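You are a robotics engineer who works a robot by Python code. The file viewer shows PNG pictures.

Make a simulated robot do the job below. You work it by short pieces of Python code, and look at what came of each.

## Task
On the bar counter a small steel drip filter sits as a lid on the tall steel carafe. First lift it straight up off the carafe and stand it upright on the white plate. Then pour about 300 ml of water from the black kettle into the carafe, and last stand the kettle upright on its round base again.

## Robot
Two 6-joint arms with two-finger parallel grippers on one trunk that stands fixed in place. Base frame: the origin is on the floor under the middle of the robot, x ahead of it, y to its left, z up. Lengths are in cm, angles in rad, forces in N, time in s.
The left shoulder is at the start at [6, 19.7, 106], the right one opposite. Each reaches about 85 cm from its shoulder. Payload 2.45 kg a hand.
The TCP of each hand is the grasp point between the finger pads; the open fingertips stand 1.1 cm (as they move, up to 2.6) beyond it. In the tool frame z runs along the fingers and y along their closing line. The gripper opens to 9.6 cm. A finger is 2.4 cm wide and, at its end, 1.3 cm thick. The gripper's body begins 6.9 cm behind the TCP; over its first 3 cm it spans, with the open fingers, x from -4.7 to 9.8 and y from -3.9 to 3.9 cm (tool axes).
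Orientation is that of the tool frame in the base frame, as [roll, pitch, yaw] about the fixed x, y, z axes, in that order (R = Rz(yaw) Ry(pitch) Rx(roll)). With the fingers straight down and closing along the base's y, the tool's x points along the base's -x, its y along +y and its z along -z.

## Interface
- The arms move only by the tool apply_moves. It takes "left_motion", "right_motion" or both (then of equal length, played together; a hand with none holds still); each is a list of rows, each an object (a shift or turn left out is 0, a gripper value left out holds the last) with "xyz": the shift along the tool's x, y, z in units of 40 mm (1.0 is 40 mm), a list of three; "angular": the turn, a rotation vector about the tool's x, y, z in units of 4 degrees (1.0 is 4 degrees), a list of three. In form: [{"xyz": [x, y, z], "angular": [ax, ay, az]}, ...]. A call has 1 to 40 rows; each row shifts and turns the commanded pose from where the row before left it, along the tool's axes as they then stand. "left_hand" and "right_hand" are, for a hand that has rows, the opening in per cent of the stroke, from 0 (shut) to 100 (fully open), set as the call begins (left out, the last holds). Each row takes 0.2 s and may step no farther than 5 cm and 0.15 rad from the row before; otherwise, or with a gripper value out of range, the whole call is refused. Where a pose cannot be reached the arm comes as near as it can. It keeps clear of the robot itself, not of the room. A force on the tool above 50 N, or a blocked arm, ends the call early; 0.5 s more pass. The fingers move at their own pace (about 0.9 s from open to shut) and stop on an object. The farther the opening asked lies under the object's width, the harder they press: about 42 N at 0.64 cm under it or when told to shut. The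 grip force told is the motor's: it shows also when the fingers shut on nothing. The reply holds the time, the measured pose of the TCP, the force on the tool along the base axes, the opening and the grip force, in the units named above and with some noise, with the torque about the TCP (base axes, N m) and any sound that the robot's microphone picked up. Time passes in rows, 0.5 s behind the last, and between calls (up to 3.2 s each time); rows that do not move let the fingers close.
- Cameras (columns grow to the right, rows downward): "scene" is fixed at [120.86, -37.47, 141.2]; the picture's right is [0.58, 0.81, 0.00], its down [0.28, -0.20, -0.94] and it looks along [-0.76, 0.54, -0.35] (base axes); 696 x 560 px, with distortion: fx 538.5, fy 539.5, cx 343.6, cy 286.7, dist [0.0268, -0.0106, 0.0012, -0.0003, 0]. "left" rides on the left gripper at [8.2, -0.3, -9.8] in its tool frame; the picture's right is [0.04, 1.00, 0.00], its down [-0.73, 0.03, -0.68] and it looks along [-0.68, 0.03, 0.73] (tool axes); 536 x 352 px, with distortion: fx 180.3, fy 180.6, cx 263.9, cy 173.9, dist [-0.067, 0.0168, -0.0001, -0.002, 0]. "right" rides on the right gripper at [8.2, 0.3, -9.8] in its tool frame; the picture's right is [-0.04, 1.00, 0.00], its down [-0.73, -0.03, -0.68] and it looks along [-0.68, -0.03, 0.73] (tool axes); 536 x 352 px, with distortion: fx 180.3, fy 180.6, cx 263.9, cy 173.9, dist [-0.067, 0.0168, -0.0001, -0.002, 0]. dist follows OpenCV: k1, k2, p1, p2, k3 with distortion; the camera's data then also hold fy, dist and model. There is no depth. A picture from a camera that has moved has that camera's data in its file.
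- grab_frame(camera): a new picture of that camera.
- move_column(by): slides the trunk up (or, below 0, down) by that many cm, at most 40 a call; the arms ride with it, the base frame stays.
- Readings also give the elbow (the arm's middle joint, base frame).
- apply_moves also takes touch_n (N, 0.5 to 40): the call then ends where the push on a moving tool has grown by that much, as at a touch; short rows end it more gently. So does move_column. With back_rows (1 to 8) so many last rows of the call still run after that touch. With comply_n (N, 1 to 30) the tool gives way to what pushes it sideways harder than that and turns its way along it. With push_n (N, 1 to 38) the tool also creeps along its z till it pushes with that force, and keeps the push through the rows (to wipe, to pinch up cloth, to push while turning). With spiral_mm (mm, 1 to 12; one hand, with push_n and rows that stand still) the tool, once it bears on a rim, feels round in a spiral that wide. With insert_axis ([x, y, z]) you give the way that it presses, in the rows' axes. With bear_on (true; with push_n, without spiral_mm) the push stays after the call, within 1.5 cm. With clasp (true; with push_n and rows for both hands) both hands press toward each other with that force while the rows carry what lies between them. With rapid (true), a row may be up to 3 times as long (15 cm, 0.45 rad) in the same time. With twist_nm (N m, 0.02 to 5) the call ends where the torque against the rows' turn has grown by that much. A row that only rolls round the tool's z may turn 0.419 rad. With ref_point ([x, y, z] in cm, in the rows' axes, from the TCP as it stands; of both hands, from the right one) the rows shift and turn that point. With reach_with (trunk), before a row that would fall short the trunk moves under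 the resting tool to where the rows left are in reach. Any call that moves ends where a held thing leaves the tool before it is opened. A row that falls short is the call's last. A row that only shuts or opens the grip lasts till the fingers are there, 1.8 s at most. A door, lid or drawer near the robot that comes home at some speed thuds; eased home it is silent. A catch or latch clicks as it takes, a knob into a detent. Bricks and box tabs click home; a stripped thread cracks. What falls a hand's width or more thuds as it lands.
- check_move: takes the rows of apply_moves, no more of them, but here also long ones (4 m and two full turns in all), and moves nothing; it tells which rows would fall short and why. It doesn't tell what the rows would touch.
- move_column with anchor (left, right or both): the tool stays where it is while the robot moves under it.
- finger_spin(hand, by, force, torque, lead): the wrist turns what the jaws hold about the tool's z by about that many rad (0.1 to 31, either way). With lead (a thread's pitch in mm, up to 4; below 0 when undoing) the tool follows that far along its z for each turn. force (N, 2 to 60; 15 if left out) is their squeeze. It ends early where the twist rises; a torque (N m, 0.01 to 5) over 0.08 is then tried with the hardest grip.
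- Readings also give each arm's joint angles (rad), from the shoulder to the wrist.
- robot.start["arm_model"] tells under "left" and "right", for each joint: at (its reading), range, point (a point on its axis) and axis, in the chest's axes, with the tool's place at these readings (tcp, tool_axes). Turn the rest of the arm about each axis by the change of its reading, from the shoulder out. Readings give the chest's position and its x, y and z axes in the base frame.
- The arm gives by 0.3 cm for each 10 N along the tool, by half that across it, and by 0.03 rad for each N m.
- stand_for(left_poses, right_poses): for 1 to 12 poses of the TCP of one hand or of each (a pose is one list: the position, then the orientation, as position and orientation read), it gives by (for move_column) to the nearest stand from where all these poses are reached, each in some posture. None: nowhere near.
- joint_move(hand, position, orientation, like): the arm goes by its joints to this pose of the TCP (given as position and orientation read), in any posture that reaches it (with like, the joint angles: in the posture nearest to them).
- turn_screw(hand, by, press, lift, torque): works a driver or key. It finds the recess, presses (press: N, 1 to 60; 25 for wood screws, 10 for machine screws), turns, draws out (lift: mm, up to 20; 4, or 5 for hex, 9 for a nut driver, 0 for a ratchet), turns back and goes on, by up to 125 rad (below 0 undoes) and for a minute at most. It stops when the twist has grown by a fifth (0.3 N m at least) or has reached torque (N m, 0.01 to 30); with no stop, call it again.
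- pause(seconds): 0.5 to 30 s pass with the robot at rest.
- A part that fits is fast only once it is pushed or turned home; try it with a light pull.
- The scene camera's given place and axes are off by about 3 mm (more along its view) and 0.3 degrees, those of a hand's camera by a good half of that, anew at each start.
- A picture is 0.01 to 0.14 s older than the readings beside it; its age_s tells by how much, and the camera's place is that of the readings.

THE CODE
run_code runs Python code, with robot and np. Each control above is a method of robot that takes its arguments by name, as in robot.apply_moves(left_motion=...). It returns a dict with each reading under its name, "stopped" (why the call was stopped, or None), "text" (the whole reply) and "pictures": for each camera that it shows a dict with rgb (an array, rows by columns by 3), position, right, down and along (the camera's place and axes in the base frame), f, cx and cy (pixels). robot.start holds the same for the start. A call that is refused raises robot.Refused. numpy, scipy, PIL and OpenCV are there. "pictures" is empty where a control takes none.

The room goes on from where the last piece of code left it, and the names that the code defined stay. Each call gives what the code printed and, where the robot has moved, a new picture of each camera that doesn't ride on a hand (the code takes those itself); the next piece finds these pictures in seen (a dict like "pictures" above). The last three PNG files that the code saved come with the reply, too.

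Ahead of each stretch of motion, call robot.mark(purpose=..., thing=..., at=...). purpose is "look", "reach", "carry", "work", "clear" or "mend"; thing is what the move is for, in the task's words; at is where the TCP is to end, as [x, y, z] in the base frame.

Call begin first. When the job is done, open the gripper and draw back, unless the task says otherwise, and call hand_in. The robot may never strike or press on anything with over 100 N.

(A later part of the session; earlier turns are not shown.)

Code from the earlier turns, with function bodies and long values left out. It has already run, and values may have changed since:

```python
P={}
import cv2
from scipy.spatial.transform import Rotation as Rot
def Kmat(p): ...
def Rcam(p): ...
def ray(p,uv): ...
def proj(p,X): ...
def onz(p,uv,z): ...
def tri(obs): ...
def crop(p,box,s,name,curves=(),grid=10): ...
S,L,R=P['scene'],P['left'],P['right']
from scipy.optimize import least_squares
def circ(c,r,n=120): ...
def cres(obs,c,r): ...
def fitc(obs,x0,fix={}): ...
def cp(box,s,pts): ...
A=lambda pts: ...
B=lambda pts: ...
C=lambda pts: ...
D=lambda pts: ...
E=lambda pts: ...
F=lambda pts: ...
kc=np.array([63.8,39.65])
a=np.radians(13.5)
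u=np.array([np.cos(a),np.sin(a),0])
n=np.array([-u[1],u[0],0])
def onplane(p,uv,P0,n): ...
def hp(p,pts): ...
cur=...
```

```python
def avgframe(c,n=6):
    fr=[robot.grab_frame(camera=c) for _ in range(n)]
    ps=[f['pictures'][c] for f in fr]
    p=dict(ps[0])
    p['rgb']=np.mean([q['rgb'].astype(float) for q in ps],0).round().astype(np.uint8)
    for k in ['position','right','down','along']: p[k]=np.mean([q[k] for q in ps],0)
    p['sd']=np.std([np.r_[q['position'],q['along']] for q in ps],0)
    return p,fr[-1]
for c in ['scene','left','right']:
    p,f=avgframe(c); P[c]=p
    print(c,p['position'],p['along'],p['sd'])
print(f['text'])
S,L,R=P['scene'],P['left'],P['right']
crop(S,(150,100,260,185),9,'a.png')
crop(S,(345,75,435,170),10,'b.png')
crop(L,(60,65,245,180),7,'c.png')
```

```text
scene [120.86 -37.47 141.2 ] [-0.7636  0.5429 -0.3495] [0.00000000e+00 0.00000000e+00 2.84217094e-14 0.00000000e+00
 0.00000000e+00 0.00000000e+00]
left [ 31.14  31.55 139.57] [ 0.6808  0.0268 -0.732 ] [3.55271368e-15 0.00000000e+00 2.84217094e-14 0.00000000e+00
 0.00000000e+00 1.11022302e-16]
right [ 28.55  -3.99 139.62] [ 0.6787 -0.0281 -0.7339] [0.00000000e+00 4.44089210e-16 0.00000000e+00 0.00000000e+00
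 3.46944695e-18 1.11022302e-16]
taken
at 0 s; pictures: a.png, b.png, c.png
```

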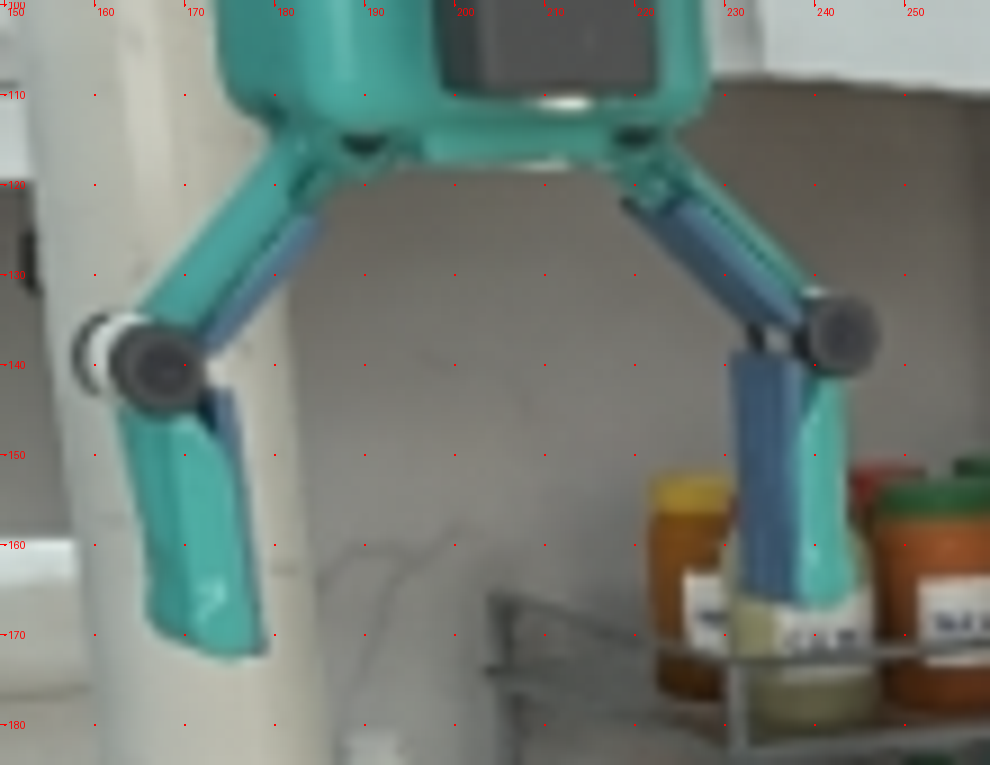

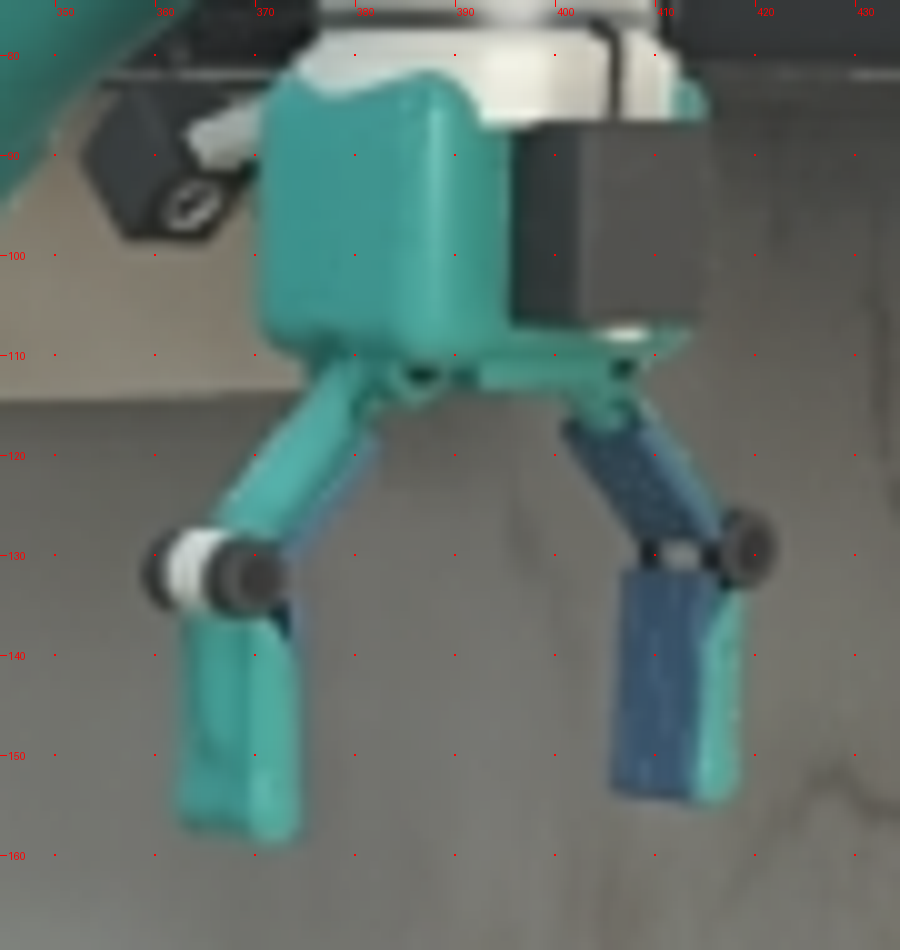

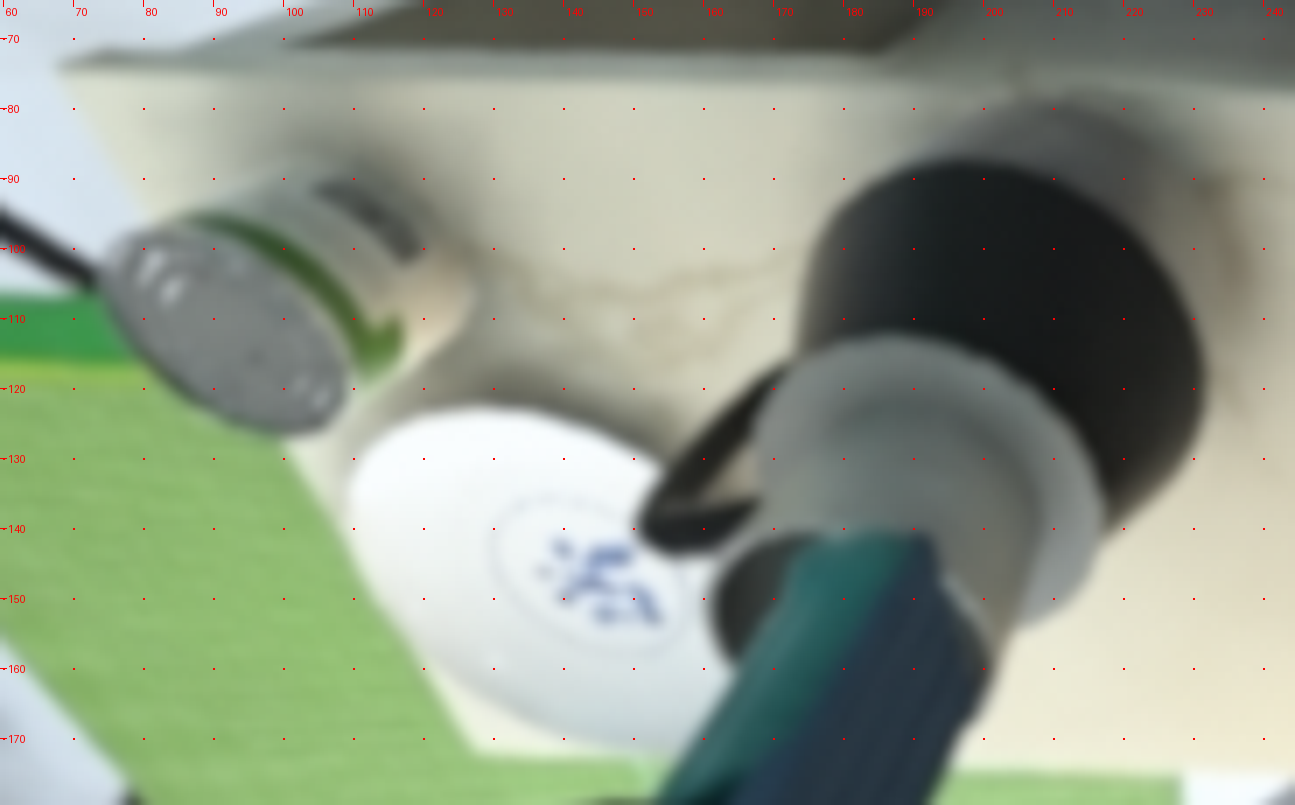

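```python
def adj(p,d):
    q=dict(p); Rm=Rcam(p); R2=Rm@Rot.from_rotvec(np.radians(d[3:])).as_matrix()
    q['position']=p['position']+Rm@d[:3]; q['right'],q['down'],q['along']=R2.T; return q
def cres2(p,pts,c,r):
    uv=proj(p,circ(c,r,240)); a=uv; b=np.roll(uv,-1,0); e=b-a; out=[]
    for q in np.array(pts):
        t=np.clip(((q-a)*e).sum(1)/(e*e).sum(1),0,1); dd=q-(a+t[:,None]*e); i=np.argmin((dd*dd).sum(1))
        out.append((e[i,0]*dd[i,1]-e[i,1]*dd[i,0])/np.linalg.norm(e[i]))
    return np.array(out)
G=lambda pts:cp((60,65),7,pts); H=lambda pts:cp((150,100),9,pts); I=lambda pts:cp((345,75),10,pts)
circs={
'ftop':('c',115.3,3.47,{'S':A([(281,142),(556,143),(420,99),(420,179),(330,110),(510,112)]),'R':C([(699,495),(640,444),(560,454),(488,503),(456,575),(560,623),(662,572)]),'L':G([(708,600),(725,552),(1000,655)])}),
'flange':('c',108.66,4.8,{'S':A([(225,392),(604,394),(410,455),(300,441),(520,440),(270,350),(560,350)]),'R':C([(520,287),(600,308),(620,370),(430,313),(370,362),(335,420)]),'L':G([(752,430),(790,365),(890,335),(1000,365),(1075,440),(1105,530),(1070,605)])}),
'belly':('c',100.1,6.63,{'S':A([(180,738),(300,790),(430,804),(560,788),(660,722)]),'R':C([(208,345),(240,235),(330,155),(430,131),(500,147)]),'L':G([(850,200),(965,160),(1080,190),(1170,275),(1207,380)])}),
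'cbot':('c',91.3,5.87,{'S':A([(185,1015),(260,1080),(400,1105),(540,1083),(618,1020)]),'R':C([(167,235),(200,150),(260,98),(335,72)])}),
'pring':('p',91.9,4.3,{'S':D([(438,632),(804,612),(630,505),(610,738),(510,718),(740,702),(750,536),(515,535)]),'R':E([(372,685),(608,685),(490,589),(495,778)]),'L':G([(492,545),(545,496),(640,657),(540,620)])}),
'prim':('p',93.4,9.6,{'S':D([(213,600),(1026,570),(630,336),(590,851),(360,815),(870,780),(870,385),(400,385)]),'R':E([(228,690),(756,690),(515,483),(490,900),(680,550),(690,830),(300,830)]),'L':G([(348,495),(390,430),(480,407),(600,435)])}),
'ktop':('k',112.7,6.1,{'S':B([(335,232),(400,270),(480,292),(560,305),(640,309)]),'R':C([(722,785),(750,735),(800,698),(860,668),(915,655),(1000,648),(1055,665)]),'L':F([(305,810),(370,745),(440,710),(620,698),(700,730),(742,775)])}),
'btop':('b',94,8.85,{'S':B([(161,880),(200,812),(858,960),(825,895),(600,1063),(400,1032),(250,967),(780,1035)]),'L':F([(203,420),(715,390),(240,310),(330,230),(560,198),(650,250)])}),
'bbot':('b',91.6,8.9,{'S':B([(158,940),(240,1050),(400,1118),(600,1142),(760,1120),(845,1040)]),'L':F([(330,190),(540,165),(620,200),(270,235)]),'R':C([(700,298),(620,308)])}),
'can':('n',99.3,3.8,{'S':D([(70,140),(372,120),(220,55),(220,202)]),'R':E([(220,410),(497,410),(360,290),(365,531)]),'L':G([(100,265),(160,230),(350,385),(290,437),(165,385)])}),
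}
cen={'c':[49.5,18.87],'p':[64.6,-5.5],'k':[63.8,39.7],'b':[63.8,39.6],'n':[49.7,-8.45]}
pts3={'corner':([43.5,-16.8,91.3],{'S':(170,414.5),'R':E([(66,92)])[0],'L':G([(58,70)])[0]}),
'corner2':([78,-16.8,91.3],{'R':E([(230,918)])[0],'L':G([(478,753)])[0]}),
'dot':([64.6,-5.5,91.9],{'S':D([(625,622)])[0],'R':E([(487,692)])[0],'L':G([(590,583)])[0]}),
'dot2':([65,-7,91.9],{'S':D([(582,665)])[0],'R':E([(447,712)])[0],'L':G([(568,597)])[0]}),
'knob':([64.9,40,115.4],{'S':B([(640,140)])[0],'R':C([(915,812)])[0],'L':F([(537,975)])[0]}),
'spout':([71.4,41.4,112.4],{'S':B([(890,302)])[0],'R':C([(790,848)])[0]})}
tl=np.array([39.36,31.87,129.95]); tr=np.array([36.9,-4.46,130.0])
known=[(tr+[-1.2,4.8,-1.1],H([(742,600)])[0]),(tr+[1.2,4.8,-1.1],H([(797,607)])[0]),(tr+[1.2,-4.8,-1.1],H([(268,655)])[0]),
(tl+[-1.2,4.8,-1.1],I([(612,790)])[0]),(tl+[1.2,4.8,-1.1],I([(693,800)])[0]),(tl+[1.2,-4.8,-1.1],I([(302,838)])[0])]
print([np.round(proj(S,X)[0]-uv,1) for X,uv in known])
def unpack(x):
    cams={'S':adj(S,x[0:6]),'L':adj(L,x[6:12]),'R':adj(R,x[12:18])}; i=18; ce={};ci={};pp={}
    for k in cen: ce[k]=x[i:i+2]; i+=2
    for k in circs: ci[k]=x[i:i+2]; i+=2
    for k in pts3: pp[k]=x[i:i+3]; i+=3
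    return cams,ce,ci,pp
x0=np.r_[np.zeros(18),np.concatenate(list(cen.values())),np.concatenate([[v[1],v[2]] for v in circs.values()]),np.concatenate([v[0] for v in pts3.values()])]
sig=np.r_[.25,.25,.5,.25,.25,.25,[.2]*3,[.25]*3,[.2]*3,[.25]*3]
def res(x):
    cams,ce,ci,pp=unpack(x); o=[x[:18]/sig]
    for k,v in circs.items():
        for c,pts in v[3].items(): o.append(cres2(cams[c],pts,[*ce[v[0]],ci[k][0]],ci[k][1])/.6)
    for k,v in pts3.items():
        for c,uv in v[1].items(): o.append((proj(cams[c],pp[k])[0]-uv)/.6)
    for X,uv in known: o.append((proj(cams['S'],X)[0]-uv)/.8)
    return np.concatenate(o)
s=least_squares(res,x0,loss='soft_l1'); xb=s.x
cams,ce,ci,pp=unpack(xb); np.set_printoptions(precision=2,suppress=True,linewidth=150)
print(xb[:18].reshape(3,6),np.sqrt(np.mean(s.fun**2))); print(ce,ci,pp,sep='\n')
```

```text
[array([ 0.4, -2.1]), array([ 0.5, -1.2]), array([ 1.5, -1.6]), array([ 0.5, -2.2]), array([ 0.6, -2. ]), array([ 1.4, -2.3])]
[[-0.02 -0.02  0.14  0.2   0.09 -0.05]
 [ 0.18 -0.04 -0.2  -0.06  0.09  0.05]
 [ 0.    0.27  0.24 -0.23 -0.04  0.04]] 0.6360972340403169
{'c': array([49.86, 18.61]), 'p': array([64.9 , -5.46]), 'k': array([63.81, 39.82]), 'b': array([63.72, 39.83]), 'n': array([49.97, -8.43])}
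{'ftop': array([115.72,   3.47]), 'flange': array([109.16,   4.83]), 'belly': array([100.67,   6.57]), 'cbot': array([91.87,  5.88]), 'pring': array([92.48,  4.3 ]), 'prim': array([93.91,  9.49]), 'ktop': array([112.96,   6.  ]), 'btop': array([94.29,  8.86]), 'bbot': array([92.07,  8.95]), 'can': array([99.78,  3.77])}
{'corner': array([ 43.69, -16.76,  91.63]), 'corner2': array([ 76.84, -16.93,  91.77]), 'dot': array([65.07, -5.54, 92.45]), 'dot2': array([65.87, -7.11, 92.45]), 'knob': array([ 65.04,  40.09, 115.69]), 'spout': array([ 71.8 ,  40.97, 113.03])}
at 0 s; pictures: none, as the robot has not moved
```

```python
dS,dL,dR=xb[0:6],xb[6:12],xb[12:18]
S2,L2,R2=cams['S'],cams['L'],cams['R']
kc=np.array([63.78,39.83])
for ang in [8,10,12]:
    a=np.radians(ang); u=np.array([np.cos(a),np.sin(a),0]); n=np.array([-u[1],u[0],0])
    pts=[np.r_[kc,z]-u*r for r,z in [(13,99),(12.8,105),(12,110),(7,112)]]
    print(ang,np.round(proj(L2,pts),1).tolist())
    print(' S outer',hp(S2,B([(335,203),(235,168),(160,198),(122,260),(100,420),(85,570),(100,640),(150,695),(222,735)])))
    print(' S inner',hp(S2,B([(322,278),(230,250),(202,270),(180,420),(162,570),(180,620),(240,658)])))
    print(' R outer',hp(R2,C([(975,615),(1020,555),(1033,495),(1010,435),(920,365),(830,300),(780,290),(730,305),(697,355)])))
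    print(' R inner',hp(R2,C([(900,585),(940,525),(930,470),(860,405),(780,345),(755,355),(735,390)])))
    print(' spout',hp(S2,B([(890,302),(828,385)])),hp(R2,C([(790,848)])))
AM=robot.start['arm_model']
def fk(h,q,chz=105.9):
    m=AM[h]; Rr=np.eye(3); t=np.zeros(3); pts=[]
    for i in range(7):
        p0=np.array(m['point'][i]); pts.append(Rr@p0+t)
        ax=np.array(m['axis'][i])
        if not ax.any(): continue
        Ri=Rot.from_rotvec(ax/np.linalg.norm(ax)*(q[i]-m['at'][i])).as_matrix()
        t=t+Rr@(p0-Ri@p0); Rr=Rr@Ri
    off=np.array([.14,.03,chz-.1])
    return Rr@np.array(m['tcp'])+t+off, Rr@np.array(m['tool_axes']).T, np.array(pts)+off
def ik(h,p,Rm,q0,chz=105.9):
    idx=[0,1,3,4,5,6]; rg=np.array(AM[h]['range'])[idx]
    def f(x):
        q=np.zeros(7);q[idx]=x; a,b,_=fk(h,q,chz); return np.r_[a-p,30*Rot.from_matrix(b@Rm.T).as_rotvec()]
    s=least_squares(f,np.clip(np.array(q0)[idx],rg[:,0]+1e-3,rg[:,1]-1e-3),bounds=(rg[:,0],rg[:,1]))
    q=np.zeros(7);q[idx]=s.x; return q,np.linalg.norm(s.fun)
def Rz(d): return Rot.from_euler('z',d,degrees=True).as_matrix()
def Ry(d): return Rot.from_euler('y',d,degrees=True).as_matrix()
def ori(az,pitch,roll=0): return Rz(az)@Ry(90+pitch)@Rz(roll)   # pitch: degrees below level
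print(ori(0,90))
for pitch in [45,55,65,70]:
  for az in [42]:
    for nm,p in [('grasp',[49.85,18.6,113.3]),('lift',[49.85,18.6,120]),('plate',[64.9,-5.5,97])]:
        q,e=ik('right',np.array(p),ori(az,pitch),AM['right']['at']); print('R',pitch,az,nm,q,round(e,2))
for pitch in [65,75,80,90]:
    for nm,p,az in [('grasp',[49.85,18.6,113.3],-10),('lift',[49.85,18.6,120],-10),('plate',[64.9,-5.5,97],-30)]:
        q,e=ik('left',np.array(p),ori(az,pitch),AM['left']['at']); print('L',pitch,az,nm,q,round(e,2))
```

```text
8 [[286.2, 120.3], [288.8, 133.8], [291.5, 150.1], [292.4, 175.0]]
 S outer [(-7.1, 112.2), (-10.3, 112.5), (-12.6, 111.2), (-13.8, 109.1), (-14.1, 104.2), (-14.3, 99.5), (-13.6, 97.6), (-11.7, 96.4), (-9.2, 96.0)]
 S inner [(-7.3, 110.1), (-10.2, 110.2), (-11.1, 109.4), (-11.4, 104.9), (-11.6, 100.3), (-10.9, 99.0), (-8.8, 98.5)]
 R outer [(-7.2, 112.8), (-10.1, 112.7), (-12.1, 111.8), (-13.3, 110.0), (-13.6, 105.7), (-13.7, 100.9), (-12.8, 98.4), (-10.9, 96.1), (-7.8, 95.5)]
 R inner [(-6.0, 109.9), (-9.1, 109.8), (-10.5, 108.3), (-10.9, 104.4), (-10.8, 99.6), (-9.7, 98.6), (-7.7, 98.4)]
 spout [(8.1, 113.1), (6.9, 110.7)] [(8.0, 112.9)]
10 [[284.4, 120.5], [286.8, 134.0], [289.4, 150.3], [291.3, 175.1]]
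 S outer [(-7.0, 112.3), (-10.1, 112.6), (-12.4, 111.3), (-13.4, 109.3), (-13.8, 104.4), (-13.9, 99.8), (-13.3, 97.8), (-11.5, 96.6), (-9.0, 96.2)]
 S inner [(-7.1, 110.2), (-10.0, 110.3), (-10.8, 109.6), (-11.2, 105.1), (-11.4, 100.5), (-10.7, 99.2), (-8.6, 98.7)]
 R outer [(-7.4, 113.0), (-10.4, 113.0), (-12.4, 112.1), (-13.7, 110.4), (-13.9, 106.2), (-14.0, 101.4), (-13.1, 98.9), (-11.2, 96.6), (-8.1, 95.8)]
 R inner [(-6.2, 110.1), (-9.3, 110.1), (-10.8, 108.6), (-11.2, 104.8), (-11.1, 100.0), (-10.0, 99.0), (-8.0, 98.7)]
 spout [(8.0, 113.0), (6.8, 110.6)] [(8.4, 112.6)]
12 [[282.5, 120.8], [284.8, 134.2], [287.3, 150.6], [290.1, 175.2]]
 S outer [(-6.8, 112.4), (-9.9, 112.7), (-12.1, 111.5), (-13.1, 109.4), (-13.5, 104.6), (-13.6, 100.0), (-13.0, 98.0), (-11.2, 96.8), (-8.8, 96.3)]
 S inner [(-7.0, 110.3), (-9.8, 110.4), (-10.6, 109.7), (-10.9, 105.3), (-11.1, 100.7), (-10.4, 99.4), (-8.5, 98.8)]
 R outer [(-7.7, 113.2), (-10.7, 113.2), (-12.8, 112.5), (-14.0, 110.7), (-14.3, 106.6), (-14.4, 101.9), (-13.5, 99.4), (-11.5, 97.0), (-8.4, 96.2)]
 R inner [(-6.4, 110.2), (-9.6, 110.3), (-11.2, 108.9), (-11.5, 105.1), (-11.5, 100.4), (-10.3, 99.4), (-8.3, 99.0)]
 spout [(7.9, 112.9), (6.7, 110.5)] [(8.8, 112.4)]
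[[-1.  0.  0.]
 [ 0.  1.  0.]
 [-0.  0. -1.]]
R 45 42 grasp [-0.81  0.59  0.    1.61 -0.58  0.46  0.43] 0.0
R 45 42 lift [-0.85  0.56  0.    1.41 -0.43  0.67  0.28] 0.0
R 45 42 plate [-0.12  0.73  0.    1.63  0.6   0.24 -1.26] 0.0
R 55 42 grasp [-0.82  0.67  0.    1.4  -0.39  0.75  0.25] 0.0
R 55 42 lift [-0.85  0.67  0.    1.17 -0.33  0.97  0.18] 0.0
R 55 42 plate [-0.17  0.76  0.    1.49  0.01  0.44 -0.65] 0.0
R 65 42 grasp [-0.82  0.78  0.    1.15 -0.31  1.05  0.16] 0.0
R 65 42 lift [-0.85  0.82  0.    0.84 -0.28  1.31  0.11] 0.0
R 65 42 plate [-0.21  0.83  0.    1.31 -0.17  0.71 -0.46] 0.0
R 70 42 grasp [-0.82  0.85  0.    1.   -0.28  1.21  0.13] 0.0
R 70 42 lift [-0.85  0.95  0.    0.59 -0.26  1.52  0.07] 0.0
R 70 42 plate [-0.23  0.88  0.    1.2  -0.22  0.85 -0.42] 0.0
L 65 -10 grasp [-0.25  0.13  0.    1.81 -0.45  0.89  0.23] 0.0
L 65 -10 lift [-0.31  0.12  0.    1.59 -0.41  1.11  0.19] 0.0
L 65 -30 plate [-0.43  0.98  0.    1.16 -0.39  0.74  0.09] 0.0
L 75 -10 grasp [-0.26  0.23  0.    1.63 -0.39  1.12  0.18] 0.0
L 75 -10 lift [-0.31  0.24  0.    1.4  -0.37  1.35  0.15] 0.0
L 75 -30 plate [-0.44  1.12  0.    0.83 -0.33  1.09  0.01] 0.0
L 80 -10 grasp [-0.26  0.29  0.    1.54 -0.37  1.24  0.16] 0.0
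L 80 -10 lift [-0.31  0.3   0.    1.3  -0.36  1.47  0.13] 0.0
L 80 -30 plate [-0.44  1.24  0.    0.56 -0.31  1.32 -0.03] 0.0
L 90 -10 grasp [-0.25  0.41  0.    1.36 -0.34  1.47  0.13] 0.0
L 90 -10 lift [-0.3   0.44  0.    1.09 -0.34  1.71  0.09] 0.0
L 90 -30 plate [-0.45  1.41  0.    0.23 -0.32  1.61 -0.08] 2.38
at 0 s; pictures: none, as the robot has not moved
```

```python
from scipy.interpolate import PchipInterpolator
def Rof(o): return Rot.from_euler('xyz',o).as_matrix()
last=robot.start
CMD={h:(np.array(last[h+'_position'],float),Rof(last[h+'_orientation'])) for h in ['left','right']}
def meas(h,r=None):
    r=r or last; return np.array(r[h+'_position'],float),Rof(r[h+'_orientation'])
def rows_of(start,poses):
    p,Rm=start; out=[]
    for q,Q in poses:
        out.append({'xyz':(Rm.T@(q-p)/4).tolist(),'angular':(np.degrees(Rot.from_matrix(Rm.T@Q).as_rotvec())/4).tolist()}); p,Rm=q,Q
    return out
def timed(fn,step=3.5,astep=.11,ramp=3):
    ss=np.linspace(0,1,301); ps=[fn(s) for s in ss]
    d=[0]+[max(np.linalg.norm(b[0]-a[0])/step,np.linalg.norm(Rot.from_matrix(a[1].T@b[1]).as_rotvec())/astep,1e-9) for a,b in zip(ps,ps[1:])]
    c=np.cumsum(d); n=1
    while True:
        w=np.array([min(1,(i+.7)/ramp,(n-i-.3)/ramp) for i in range(n)])
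        if w.sum()>=c[-1]: break
        n+=1
    return [fn(s) for s in np.interp(np.cumsum(w)/w.sum()*c[-1],c,ss)]
def bez(ctrl):
    def fn(s):
        c=[(np.array(p,float),Q) for p,Q in ctrl]
        while len(c)>1:
            c=[(a[0]+(b[0]-a[0])*s,a[1]@Rot.from_rotvec(s*Rot.from_matrix(a[1].T@b[1]).as_rotvec()).as_matrix()) for a,b in zip(c,c[1:])]
        return c[0]
    return fn
def go(h,poses,hand=None,check=False,quiet=False,**kw):
    global last
    a={h+'_motion':rows_of(CMD[h],poses)}
    if check: print(robot.check_move(**a)['text']); return
    if hand is not None: a[h+'_hand']=hand
    r=robot.apply_moves(**a,**kw); last=r
    CMD[h]=poses[-1] if not r['stopped'] else meas(h)
    if not quiet: show(h)
    return r
def show(h,r=None):
    r=r or last
    print('t',r['time'],'stop',r['stopped'],{k[len(h)+1:]:v for k,v in r.items() if k.startswith(h) and 'elbow' not in k},'chest',r.get('chest position'))
Rf=ori(44,68); gF=np.array([49.85,18.6,113.4]); pre=gF-Rf[:,2]*7
path=timed(bez([CMD['right'],(pre-Rf[:,2]*8,Rf),(pre,Rf)]))
print(len(path)); go('right',path+[(gF,Rf),(gF+[0,0,7],Rf)],check=True)
```

```text
12
right hand would fall short: row 8, 9, 10, 11, 12, 13, 14 (row 8: the arm would meet the robot's body; short by 1.3 cm and 0.035 rad; no clear posture reaches the last pose from here; it does with the tool turned by [0.244, -0.017, 0.07] rad about the base axes; with reach_with the robot looks for a place from which the rows are in reach)
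at 0 s; pictures: scene
```

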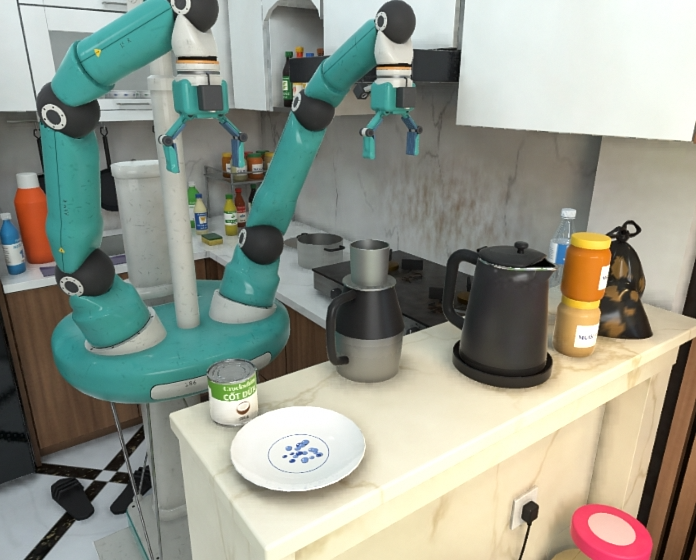

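```python
print('jar stack lid',tri([(S2,(590,240)),(R2,(505,211))]),'green lid',tri([(L2,(381,137)),(R2,(528,133))]),onz(L2,(362,120),91.8),'switch',onz(L2,(322,133),93.5))
KAZ=10.; car=np.array([49.85,18.6,108.9])
hk=np.array([-12.5,0,106.0]); lipk=np.array([8.1,0,113.0])
gK=np.r_[kc,0]+Rz(KAZ)@hk
for pitch in [50,58]:
    Rk=ori(KAZ,pitch); q=AM['left']['at']
    for nm,p in [('pre',gK-Rk[:,2]*10),('grasp',gK),('lift',gK+[0,0,6])]:
        q,e=ik('left',p,Rk,q); print(pitch,nm,p,q,round(e,2))
    q1=q
    for az in [-60,-75,-90]:
        q=q1
        for ph in [0,30,50,70,85]:
            Rb=Rz(az)@Ry(ph); lip=car+Rz(az)@np.array([-2 if ph>25 else -9,0,3.5 if ph>25 else 9])
            p=lip+Rb@(hk-lipk); q,e=ik('left',p,ori(az,pitch+ph),q); print('  ',az,ph,p,q,round(e,2),fk('left',q)[2][[3,5]].round(0).tolist())
```

```text
jar stack lid (array([ 67.88,  56.77, 114.51]), [array([ 0.1, -0.3]), array([-0.3, -0.2])]) green lid (array([ 53.06,  62.2 , 101.33]), [array([-0.1,  0.5]), array([ 0.3, -0.5])]) [53.13 61.24 91.8 ] switch [57.05 49.84 93.5 ]
50 pre [ 45.14  36.54 113.66] [ 0.2  -0.19  0.    2.07 -0.5   0.52  0.19] 0.0
50 grasp [ 51.47  37.66 106.  ] [ 0.27  0.08  0.    2.03 -0.71  0.29  0.39] 0.0
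50 lift [ 51.47  37.66 112.  ] [ 0.21  0.02  0.    1.91 -0.52  0.48  0.21] 0.0
   -60 0 [ 35.05  44.23 110.9 ] [ 0.89  0.08  0.    1.62  0.43  1.46 -2.05] 0.0 [[10.0, 36.0, 135.0], [28.0, 57.0, 128.0]]
   -60 30 [ 38.18  38.81 116.64] [ 0.32 -0.    0.    1.53 -0.16  1.47 -1.37] 0.0 [[9.0, 32.0, 137.0], [36.0, 42.0, 138.0]]
   -60 50 [ 39.55  36.44 123.68] [-0.03  0.14  0.    1.24 -0.52  1.84 -1.13] 0.0 [[14.0, 31.0, 137.0], [41.0, 33.0, 146.0]]
   -60 70 [ 42.04  32.13 129.36] [-0.27  0.27  0.    1.17 -0.81  2.01 -1.02] 4.41 [[18.0, 27.0, 136.0], [45.0, 23.0, 146.0]]
   -60 85 [ 44.47  27.93 132.31] [-0.37  0.35  0.    1.22 -1.    2.01 -0.99] 9.91 [[20.0, 25.0, 136.0], [47.0, 17.0, 143.0]]
   -75 0 [ 42.19  47.19 110.9 ] [ 0.77  0.42  0.    1.08  0.36  1.74 -2.06] 0.0 [[18.0, 41.0, 129.0], [38.0, 61.0, 128.0]]
   -75 30 [ 43.81  41.14 116.64] [ 0.33  0.23  0.    1.21 -0.16  1.6  -1.66] 0.0 [[16.0, 34.0, 135.0], [43.0, 45.0, 138.0]]
   -75 50 [ 44.52  38.5  123.68] [ 0.01  0.29  0.    1.   -0.54  1.85 -1.47] 0.0 [[19.0, 31.0, 135.0], [46.0, 35.0, 146.0]]
   -75 70 [ 45.81  33.69 129.36] [-0.26  0.38  0.    0.95 -0.9   2.01 -1.37] 1.96 [[21.0, 26.0, 135.0], [47.0, 23.0, 147.0]]
   -75 85 [ 47.06  29.   132.31] [-0.4   0.42  0.    1.05 -1.12  2.01 -1.29] 5.7 [[22.0, 24.0, 136.0], [48.0, 15.0, 145.0]]
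   -90 0 [ 49.85  48.2  110.9 ] [ 0.64  0.75  0.    0.52  0.32  2.01 -2.09] 2.85 [[26.0, 42.0, 121.0], [47.0, 60.0, 127.0]]
   -90 30 [ 49.85  41.94 116.64] [ 0.3   0.52  0.    0.74 -0.17  1.83 -1.92] 0.0 [[25.0, 34.0, 130.0], [50.0, 46.0, 138.0]]
   -90 50 [ 49.85  39.2  123.68] [ 0.03  0.5   0.    0.65 -0.56  1.92 -1.81] 0.0 [[25.0, 30.0, 132.0], [50.0, 35.0, 146.0]]
   -90 70 [ 49.85  34.22 129.36] [-0.26  0.54  0.    0.64 -0.96  2.01 -1.73] 0.07 [[26.0, 24.0, 133.0], [50.0, 23.0, 149.0]]
   -90 85 [ 49.85  29.37 132.31] [-0.43  0.53  0.    0.83 -1.19  2.01 -1.6 ] 1.45 [[24.0, 21.0, 134.0], [49.0, 14.0, 147.0]]
58 pre [ 46.25  36.74 114.48] [ 0.16 -0.09  0.    1.89 -0.44  0.75  0.14] 0.0
58 grasp [ 51.47  37.66 106.  ] [ 0.24  0.13  0.    1.91 -0.52  0.5   0.21] 0.0
58 lift [ 51.47  37.66 112.  ] [ 0.19  0.07  0.    1.77 -0.44  0.69  0.14] 0.0
   -60 0 [ 35.05  44.23 110.9 ] [ 0.81  0.04  0.    1.62  0.3   1.4  -1.95] 0.0 [[9.0, 34.0, 136.0], [29.0, 54.0, 130.0]]
   -60 30 [ 38.18  38.81 116.64] [ 0.23  0.02  0.    1.53 -0.31  1.5  -1.27] 0.0 [[10.0, 32.0, 137.0], [38.0, 39.0, 139.0]]
   -60 50 [ 39.55  36.44 123.68] [-0.09  0.18  0.    1.24 -0.64  1.9  -1.09] 0.0 [[15.0, 30.0, 137.0], [43.0, 31.0, 145.0]]
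   -60 70 [ 42.04  32.13 129.36] [-0.28  0.28  0.    1.24 -0.91  2.01 -1.01] 5.59 [[18.0, 27.0, 136.0], [46.0, 21.0, 144.0]]
   -60 85 [ 44.47  27.93 132.31] [-0.36  0.37  0.    1.27 -1.1   2.01 -1.01] 11.19 [[20.0, 25.0, 136.0], [47.0, 16.0, 141.0]]
   -75 0 [ 42.19  47.19 110.9 ] [ 0.71  0.37  0.    1.13  0.24  1.66 -2.02] 0.0 [[18.0, 39.0, 131.0], [39.0, 59.0, 130.0]]
   -75 30 [ 43.81  41.14 116.64] [ 0.25  0.22  0.    1.25 -0.3   1.59 -1.58] 0.0 [[16.0, 33.0, 135.0], [44.0, 42.0, 139.0]]
   -75 50 [ 44.52  38.5  123.68] [-0.05  0.3   0.    1.06 -0.68  1.85 -1.42] 0.0 [[19.0, 30.0, 135.0], [46.0, 32.0, 145.0]]
   -75 70 [ 45.81  33.69 129.36] [-0.29  0.39  0.    1.02 -1.02  2.01 -1.34] 2.16 [[21.0, 26.0, 135.0], [48.0, 21.0, 146.0]]
   -75 85 [ 47.06  29.   132.31] [-0.4   0.44  0.    1.12 -1.23  2.01 -1.29] 6.18 [[22.0, 23.0, 135.0], [48.0, 14.0, 143.0]]
   -90 0 [ 49.85  48.2  110.9 ] [ 0.6   0.76  0.    0.45  0.19  2.01 -2.09] 1.73 [[27.0, 41.0, 122.0], [48.0, 59.0, 129.0]]
   -90 30 [ 49.85  41.94 116.64] [ 0.23  0.46  0.    0.86 -0.31  1.73 -1.87] 0.0 [[24.0, 33.0, 131.0], [50.0, 43.0, 139.0]]
   -90 50 [ 49.85  39.2  123.68] [-0.03  0.45  0.    0.81 -0.69  1.84 -1.74] 0.0 [[24.0, 29.0, 133.0], [50.0, 32.0, 145.0]]
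   -90 70 [ 49.85  34.22 129.36] [-0.29  0.5   0.    0.8  -1.07  1.96 -1.65] 0.0 [[24.0, 24.0, 134.0], [50.0, 21.0, 147.0]]
   -90 85 [ 49.85  29.37 132.31] [-0.45  0.53  0.    0.91 -1.31  2.01 -1.57] 1.0 [[24.0, 21.0, 134.0], [49.0, 12.0, 145.0]]
at 0 s; pictures: none, as the robot has not moved
```

```python
X,e=tri([(S2,(693,140)),(L2,(431,305))]); print('cabinet corner',X,e, onz(S2,(457,124),X[2]))
print('counter end',onz(L2,(490,94),91.8),onz(S2,(690,318),91.8))
for pitch in [55]:
    q1,_=ik('left',gK+[0,0,6],ori(KAZ,pitch),AM['left']['at'],111.3)
    for az in [-80,-90]:
        q=q1
        for ph in [0,30,50,70,85]:
            Rb=Rz(az)@Ry(ph); lip=car+Rz(az)@np.array([-2 if ph>25 else -9,0,3 if ph>25 else 9])
            p=lip+Rb@(hk-lipk); q,e=ik('left',p,ori(az,pitch+ph),q,111.3); print('  ',az,ph,p,q,round(e,2),fk('left',q,111.3)[2][[3,5]].round(0).tolist())
KP=55; Rk=ori(KAZ,KP); preK=gK-Rk[:,2]*12
print(preK)
def resample(fn,n,ramp=3):
    ss=np.linspace(0,1,301); ps=[fn(s) for s in ss]
    d=[0]+[max(np.linalg.norm(b[0]-a[0])/3.5,np.linalg.norm(Rot.from_matrix(a[1].T@b[1]).as_rotvec())/.11,1e-9) for a,b in zip(ps,ps[1:])]
    c=np.cumsum(d); w=np.array([min(1,(i+.7)/ramp,(n-i-.3)/ramp) for i in range(n)])
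    return [fn(s) for s in np.interp(np.cumsum(w)/w.sum()*c[-1],c,ss)]
lp=resample(bez([CMD['left'],(preK-Rk[:,2]*6,Rk),(preK,Rk)]),12)
for az,pt in [(44,68),(44,60),(55,62)]:
    Rf=ori(az,pt); pre=gF-Rf[:,2]*7
    path=resample(bez([CMD['right'],(pre-Rf[:,2]*8,Rf),(pre,Rf)]),12)
    print(az,pt,robot.check_move(left_motion=rows_of(CMD['left'],lp+[lp[-1]]*2),right_motion=rows_of(CMD['right'],path+[(gF,Rf),(gF+[0,0,6],Rf)]))['text'])
```

```text
cabinet corner [ 75.82  70.57 132.32] [array([ 0. , -0.1]), array([-0.1, -0.1])] [ 19.71  70.46 132.32]
counter end [43.61 93.91 91.8 ] [74.02 92.87 91.8 ]
   -80 0 [ 44.71  47.75 110.9 ] [ 0.72  0.53  0.    1.05  0.26  1.66 -2.13] 0.0 [[21.0, 41.0, 132.0], [42.0, 60.0, 129.0]]
   -80 30 [ 45.8   41.59 116.14] [ 0.32  0.29  0.    1.33 -0.25  1.43 -1.7 ] 0.0 [[18.0, 34.0, 139.0], [45.0, 43.0, 138.0]]
   -80 50 [ 46.27  38.89 123.18] [ 0.03  0.29  0.    1.24 -0.61  1.63 -1.45] 0.0 [[19.0, 31.0, 140.0], [47.0, 33.0, 145.0]]
   -80 70 [ 47.14  33.99 128.86] [-0.24  0.4   0.    1.14 -0.93  1.89 -1.31] 0.0 [[22.0, 26.0, 140.0], [49.0, 21.0, 147.0]]
   -80 85 [ 47.98  29.21 131.81] [-0.39  0.49  0.    1.14 -1.14  2.01 -1.25] 1.38 [[24.0, 23.0, 140.0], [50.0, 13.0, 145.0]]
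   -90 0 [ 49.85  48.2  110.9 ] [ 0.64  0.87  0.    0.4   0.23  2.01 -2.13] 0.4 [[28.0, 42.0, 123.0], [49.0, 61.0, 129.0]]
   -90 30 [ 49.85  41.94 116.14] [ 0.3   0.44  0.    1.09 -0.25  1.53 -1.87] 0.0 [[23.0, 34.0, 137.0], [50.0, 44.0, 138.0]]
   -90 50 [ 49.85  39.2  123.18] [ 0.03  0.38  0.    1.1  -0.61  1.63 -1.65] 0.0 [[22.0, 30.0, 139.0], [50.0, 33.0, 145.0]]
   -90 70 [ 49.85  34.22 128.86] [-0.24  0.41  0.    1.11 -0.96  1.79 -1.47] 0.0 [[22.0, 26.0, 140.0], [50.0, 22.0, 147.0]]
   -90 85 [ 49.85  29.37 131.81] [-0.41  0.49  0.    1.12 -1.18  1.93 -1.38] 0.0 [[24.0, 22.0, 140.0], [50.0, 12.0, 146.0]]
[ 44.69  36.46 115.83]
44 68 right hand would fall short: row 8, 9, 10, 11, 12, 13, 14 (row 8: the arm would meet the robot's body; short by 1.3 cm and 0.035 rad; no clear posture reaches the last pose from here; it does with the tool turned by [0.244, -0.017, 0.07] rad about the base axes; with reach_with the robot looks for a place from which the rows are in reach)
44 60 right hand would fall short: row 13, 14 (row 13: the arm would meet the robot's body; short by 3.6 cm and 0.0 rad; no clear posture reaches the last pose from here; it does with the tool turned by [0.157, 0.157, 0.122] rad about the base axes; with reach_with the robot looks for a place from which the rows are in reach)
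55 62 right hand would fall short: row 13, 14 (row 13: the arm would meet the robot's body; short by 3.1 cm and 0.0 rad; no clear posture reaches the last pose from here; it does with the tool turned by [0.244, 0.035, 0.087] rad about the base axes; with reach_with the robot looks for a place from which the rows are in reach)
at 0 s; pictures: scene
```

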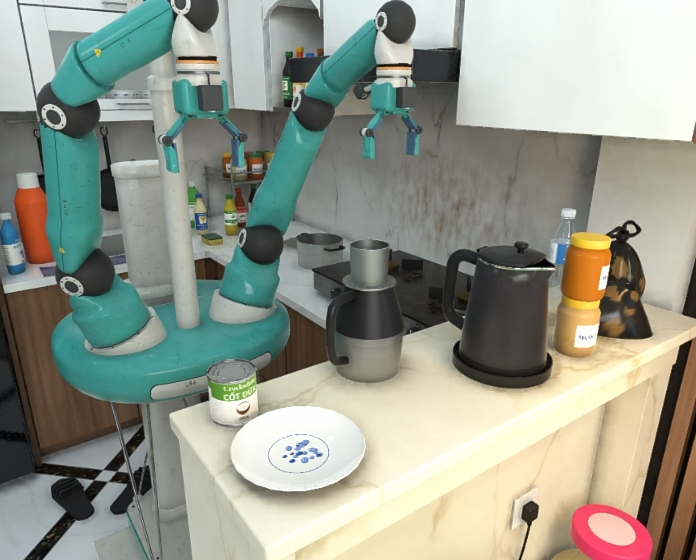

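```python
gP=np.array([64.9,-5.46,97.0])
def chk(h,poses,start=None): return robot.check_move(**{h+'_motion':rows_of(start or CMD[h],poses)})['text']
for az,pt,az2 in [(-10,80,-25),(-10,75,-30),(0,75,-30),(-20,70,-35)]:
    Q=ori(az,pt);Q2=ori(az2,pt)
    print('L',az,pt,chk('left',[(gF-Q[:,2]*7,Q),(gF,Q),(gF+[0,0,6],Q),(gP+[-3,5,18],Q2),(gP+[0,0,5],Q2),(gP,Q2),(gP-Q2[:,2]*8,Q2)]))
for az,pt in [(44,55),(44,50),(60,55),(70,60),(60,50)]:
    Q=ori(az,pt)
    print('R',az,pt,fk('right',ik('right',gF,Q,AM['right']['at'])[0])[2][[3,5]].round(1).tolist(),chk('right',[(gF-Q[:,2]*7,Q),(gF,Q),(gF+[0,0,6],Q),(gP+[0,0,5],Q),(gP,Q)]))
Q=ori(0,90)
for p in [(37,5,130),(37,10,130),(37,15,130),(44,13,112),(44,13,90),(44,18,85),(52,8,112),(52,13,105)]:
    print(p,chk('right',[(np.array(p,float),Q)])[:140])
```

```text
L -10 80 left hand would fall short: row 4, 5 (row 4: the arm is stretched; short by 1.9 cm and 0.017 rad; another posture of the arm reaches the last pose; with reach_with the robot looks for a place from which the rows are in reach)
L -10 75 every row is in reach
L 0 75 every row is in reach
L -20 70 every row is in reach
R 44 55 [[22.2, -12.0, 134.5], [40.7, 9.8, 131.5]] right hand would fall short: row 3 (row 3: the arm would meet the robot's body; short by 4.0 cm and 0.0 rad; another posture of the arm reaches the last pose; with reach_with the robot looks for a place from which the rows are in reach)
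R 44 50 [[21.5, -13.1, 135.1], [39.6, 8.7, 130.4]] every row is in reach
R 60 55 [[23.5, -12.9, 134.0], [43.5, 7.6, 131.5]] every row is in reach
R 70 60 [[25.1, -11.5, 132.5], [46.1, 8.2, 132.6]] right hand would fall short: row 3 (row 3: the arm would meet the robot's body; short by 1.8 cm and 0.0 rad; another posture of the arm reaches the last pose; with reach_with the robot looks for a place from which the rows are in reach)
R 60 50 [[22.9, -14.1, 134.6], [42.7, 6.3, 130.4]] every row is in reach
(37, 5, 130) right hand would fall short: row 1 (row 1: joint 5 at its end (1 is at the shoulder); short by 3.6 cm and 0.0 rad; the last pose is in reach
(37, 10, 130) right hand would fall short: row 1 (row 1: joint 5 at its end (1 is at the shoulder); short by 8.5 cm and 0.0 rad; no clear posture reaches 
(37, 15, 130) right hand would fall short: row 1 (row 1: joint 5 at its end (1 is at the shoulder); short by 13.4 cm and 0.0 rad; no clear posture reaches
(44, 13, 112) right hand would fall short: row 1 (row 1: the arm would meet the robot's body; short by 6.8 cm and 0.0 rad; no clear posture reaches the la
(44, 13, 90) right hand would fall short: row 1 (row 1: the arm would meet the robot's body; short by 8.3 cm and 0.0 rad; no clear posture reaches the la
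(44, 18, 85) right hand would fall short: row 1 (row 1: the arm would meet the robot's body; short by 18.6 cm and 0.0 rad; no clear posture reaches the l
(52, 8, 112) right hand would fall short: row 1 (row 1: the arm would meet the robot's body; short by 0.8 cm and 0.0 rad; the last pose is in reach with 
(52, 13, 105) right hand would fall short: row 1 (row 1: the arm would meet the robot's body; short by 7.9 cm and 0.0 rad; no clear posture reaches the la
at 0 s; pictures: scene
```

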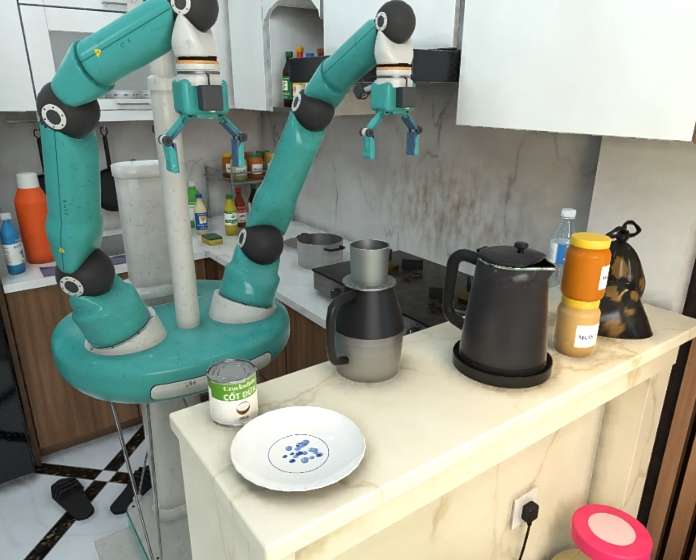

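```python
Rf=ori(58,53); gF=np.array([49.85,18.6,113.3]); pre=gF-Rf[:,2]*7.5
path=timed(bez([CMD['right'],(pre-Rf[:,2]*7,Rf),(pre,Rf)]))
t=chk('right',path+[(gF,Rf),(gF+[0,0,6],Rf),(gP+[0,0,15],Rf),(gP,Rf),(gP-Rf[:,2]*9,Rf)]); print(len(path),t)
if t.startswith('every'):
    robot.mark(purpose='reach',thing='small steel drip filter',at=gF.tolist())
    go('right',path,hand=100)
    p,_=avgframe('right',3); R3=adj(p,dR); R3raw=p
    cur=[circ([49.85,18.6,115.72],3.47),circ([49.85,18.6,109.16],4.83)]
    crop(R3,(130,60,400,280),4,'a.png',cur,grid=20)
    print(CMD['right'][0])
```

```text
14 every row is in reach
t 3.9 stop None {'position': [47.26, 14.77, 119.37], 'orientation': [3.137, 0.643, -2.131], 'ft_force': [0.5, 0.4, -0.4], 'moment': [-0.03, -0.02, 0.02], 'grip_width': 9.6, 'grip_force': 0.1, 'joint angles': [-0.759, 0.499, 0.0, 1.415, -0.089, 0.848, -0.267], "joints allow a turn about the tool's z of": [3.142, -2.618]} chest [0.14, 0.03, 105.9]
[ 47.46  14.77 119.29]
at 4 s; pictures: scene, a.png
```

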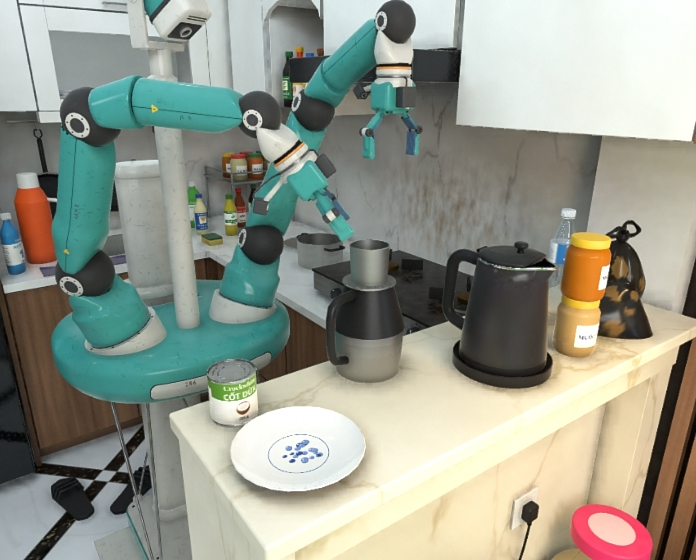

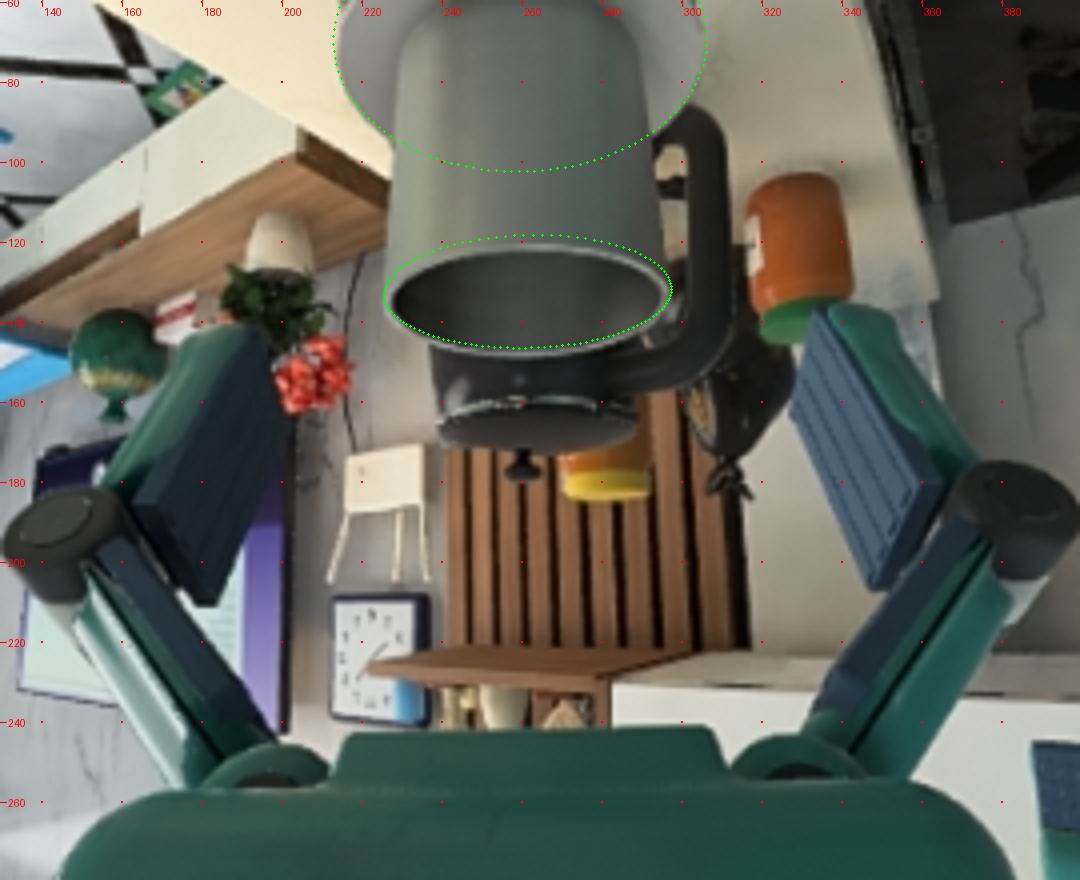

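```python
CMD['right']=(CMD['right'][0]+[-.12,0,.03],CMD['right'][1])
go('right',timed(bez([CMD['right'],(gF,Rf)]),step=2,ramp=2))
go('right',[CMD['right']]*4,hand=64)
p,_=avgframe('right',2); crop(adj(p,dR),(130,20,400,280),3,'a.png',cur,grid=0)
```

```text
t 5.5 stop None {'position': [49.78, 18.6, 113.39], 'orientation': [3.137, 0.643, -2.131], 'ft_force': [-0.4, 1.2, 0.1], 'moment': [0.04, 0.0, 0.04], 'grip_width': 9.6, 'grip_force': 0.0, 'joint angles': [-0.747, 0.649, 0.0, 1.401, -0.096, 0.71, -0.264], "joints allow a turn about the tool's z of": [3.142, -2.618]} chest [0.15, 0.03, 105.9]
t 6.9 stop None {'position': [49.63, 18.53, 113.48], 'orientation': [3.131, 0.644, -2.136], 'ft_force': [0.0, 0.8, 0.8], 'mean force': [0.03, 0.08, 0.53], 'moment': [0.03, 0.08, 0.02], 'grip_width': 6.59, 'grip_force': 20.1, 'joint angles': [-0.745, 0.649, 0.0, 1.401, -0.091, 0.714, -0.267], "joints allow a turn about the tool's z of": [3.142, -2.618]} chest [0.13, 0.03, 105.9]
at 7 s; pictures: scene, a.png
```

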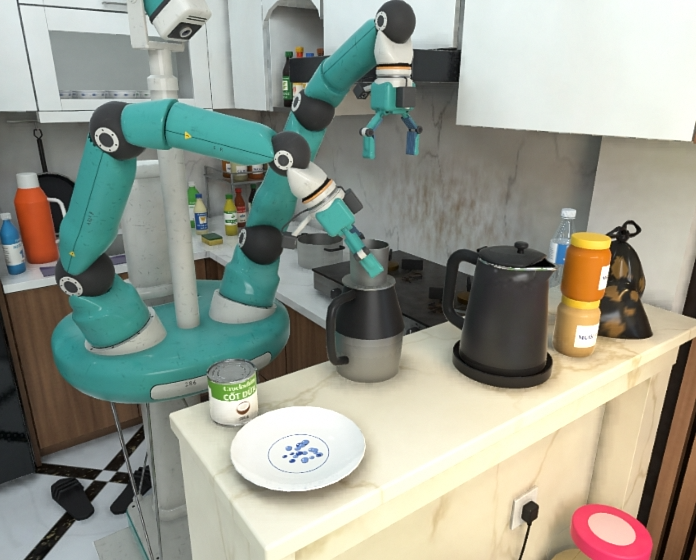

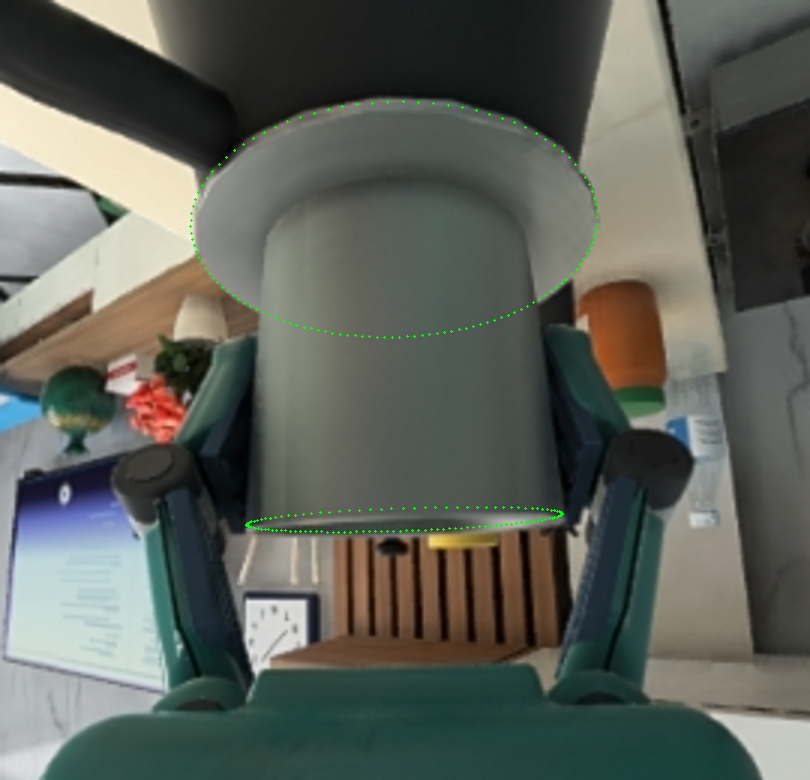

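```python
robot.mark(purpose='carry',thing='small steel drip filter',at=(gF+[0,0,6]).tolist())
go('right',[(gF+[0,0,z],Rf) for z in [.3,.9,1.8,2.9,4.1,5.2,6]])
p,_=avgframe('scene',4); S3=adj(p,dS); crop(S3,(310,195,420,395),6,'a.png')
p,_=avgframe('left',4); L3=adj(p,dL); crop(L3,(130,70,260,200),7,'b.png')
p,_=avgframe('right',2); crop(adj(p,dR),(130,0,400,280),3,'c.png',[c+[0,0,6] for c in cur],grid=0)
```

```text
t 8.7 stop None {'position': [49.79, 18.7, 119.29], 'orientation': [3.133, 0.644, -2.134], 'ft_force': [0.5, -1.6, -0.2], 'moment': [0.0, 0.0, -0.02], 'grip_width': 6.59, 'grip_force': 19.8, 'joint angles': [-0.777, 0.651, 0.0, 1.199, -0.093, 0.916, -0.251], "joints allow a turn about the tool's z of": [3.142, -2.618]} chest [0.14, 0.04, 105.9]
at 9 s; pictures: scene, a.png, b.png, c.png
```

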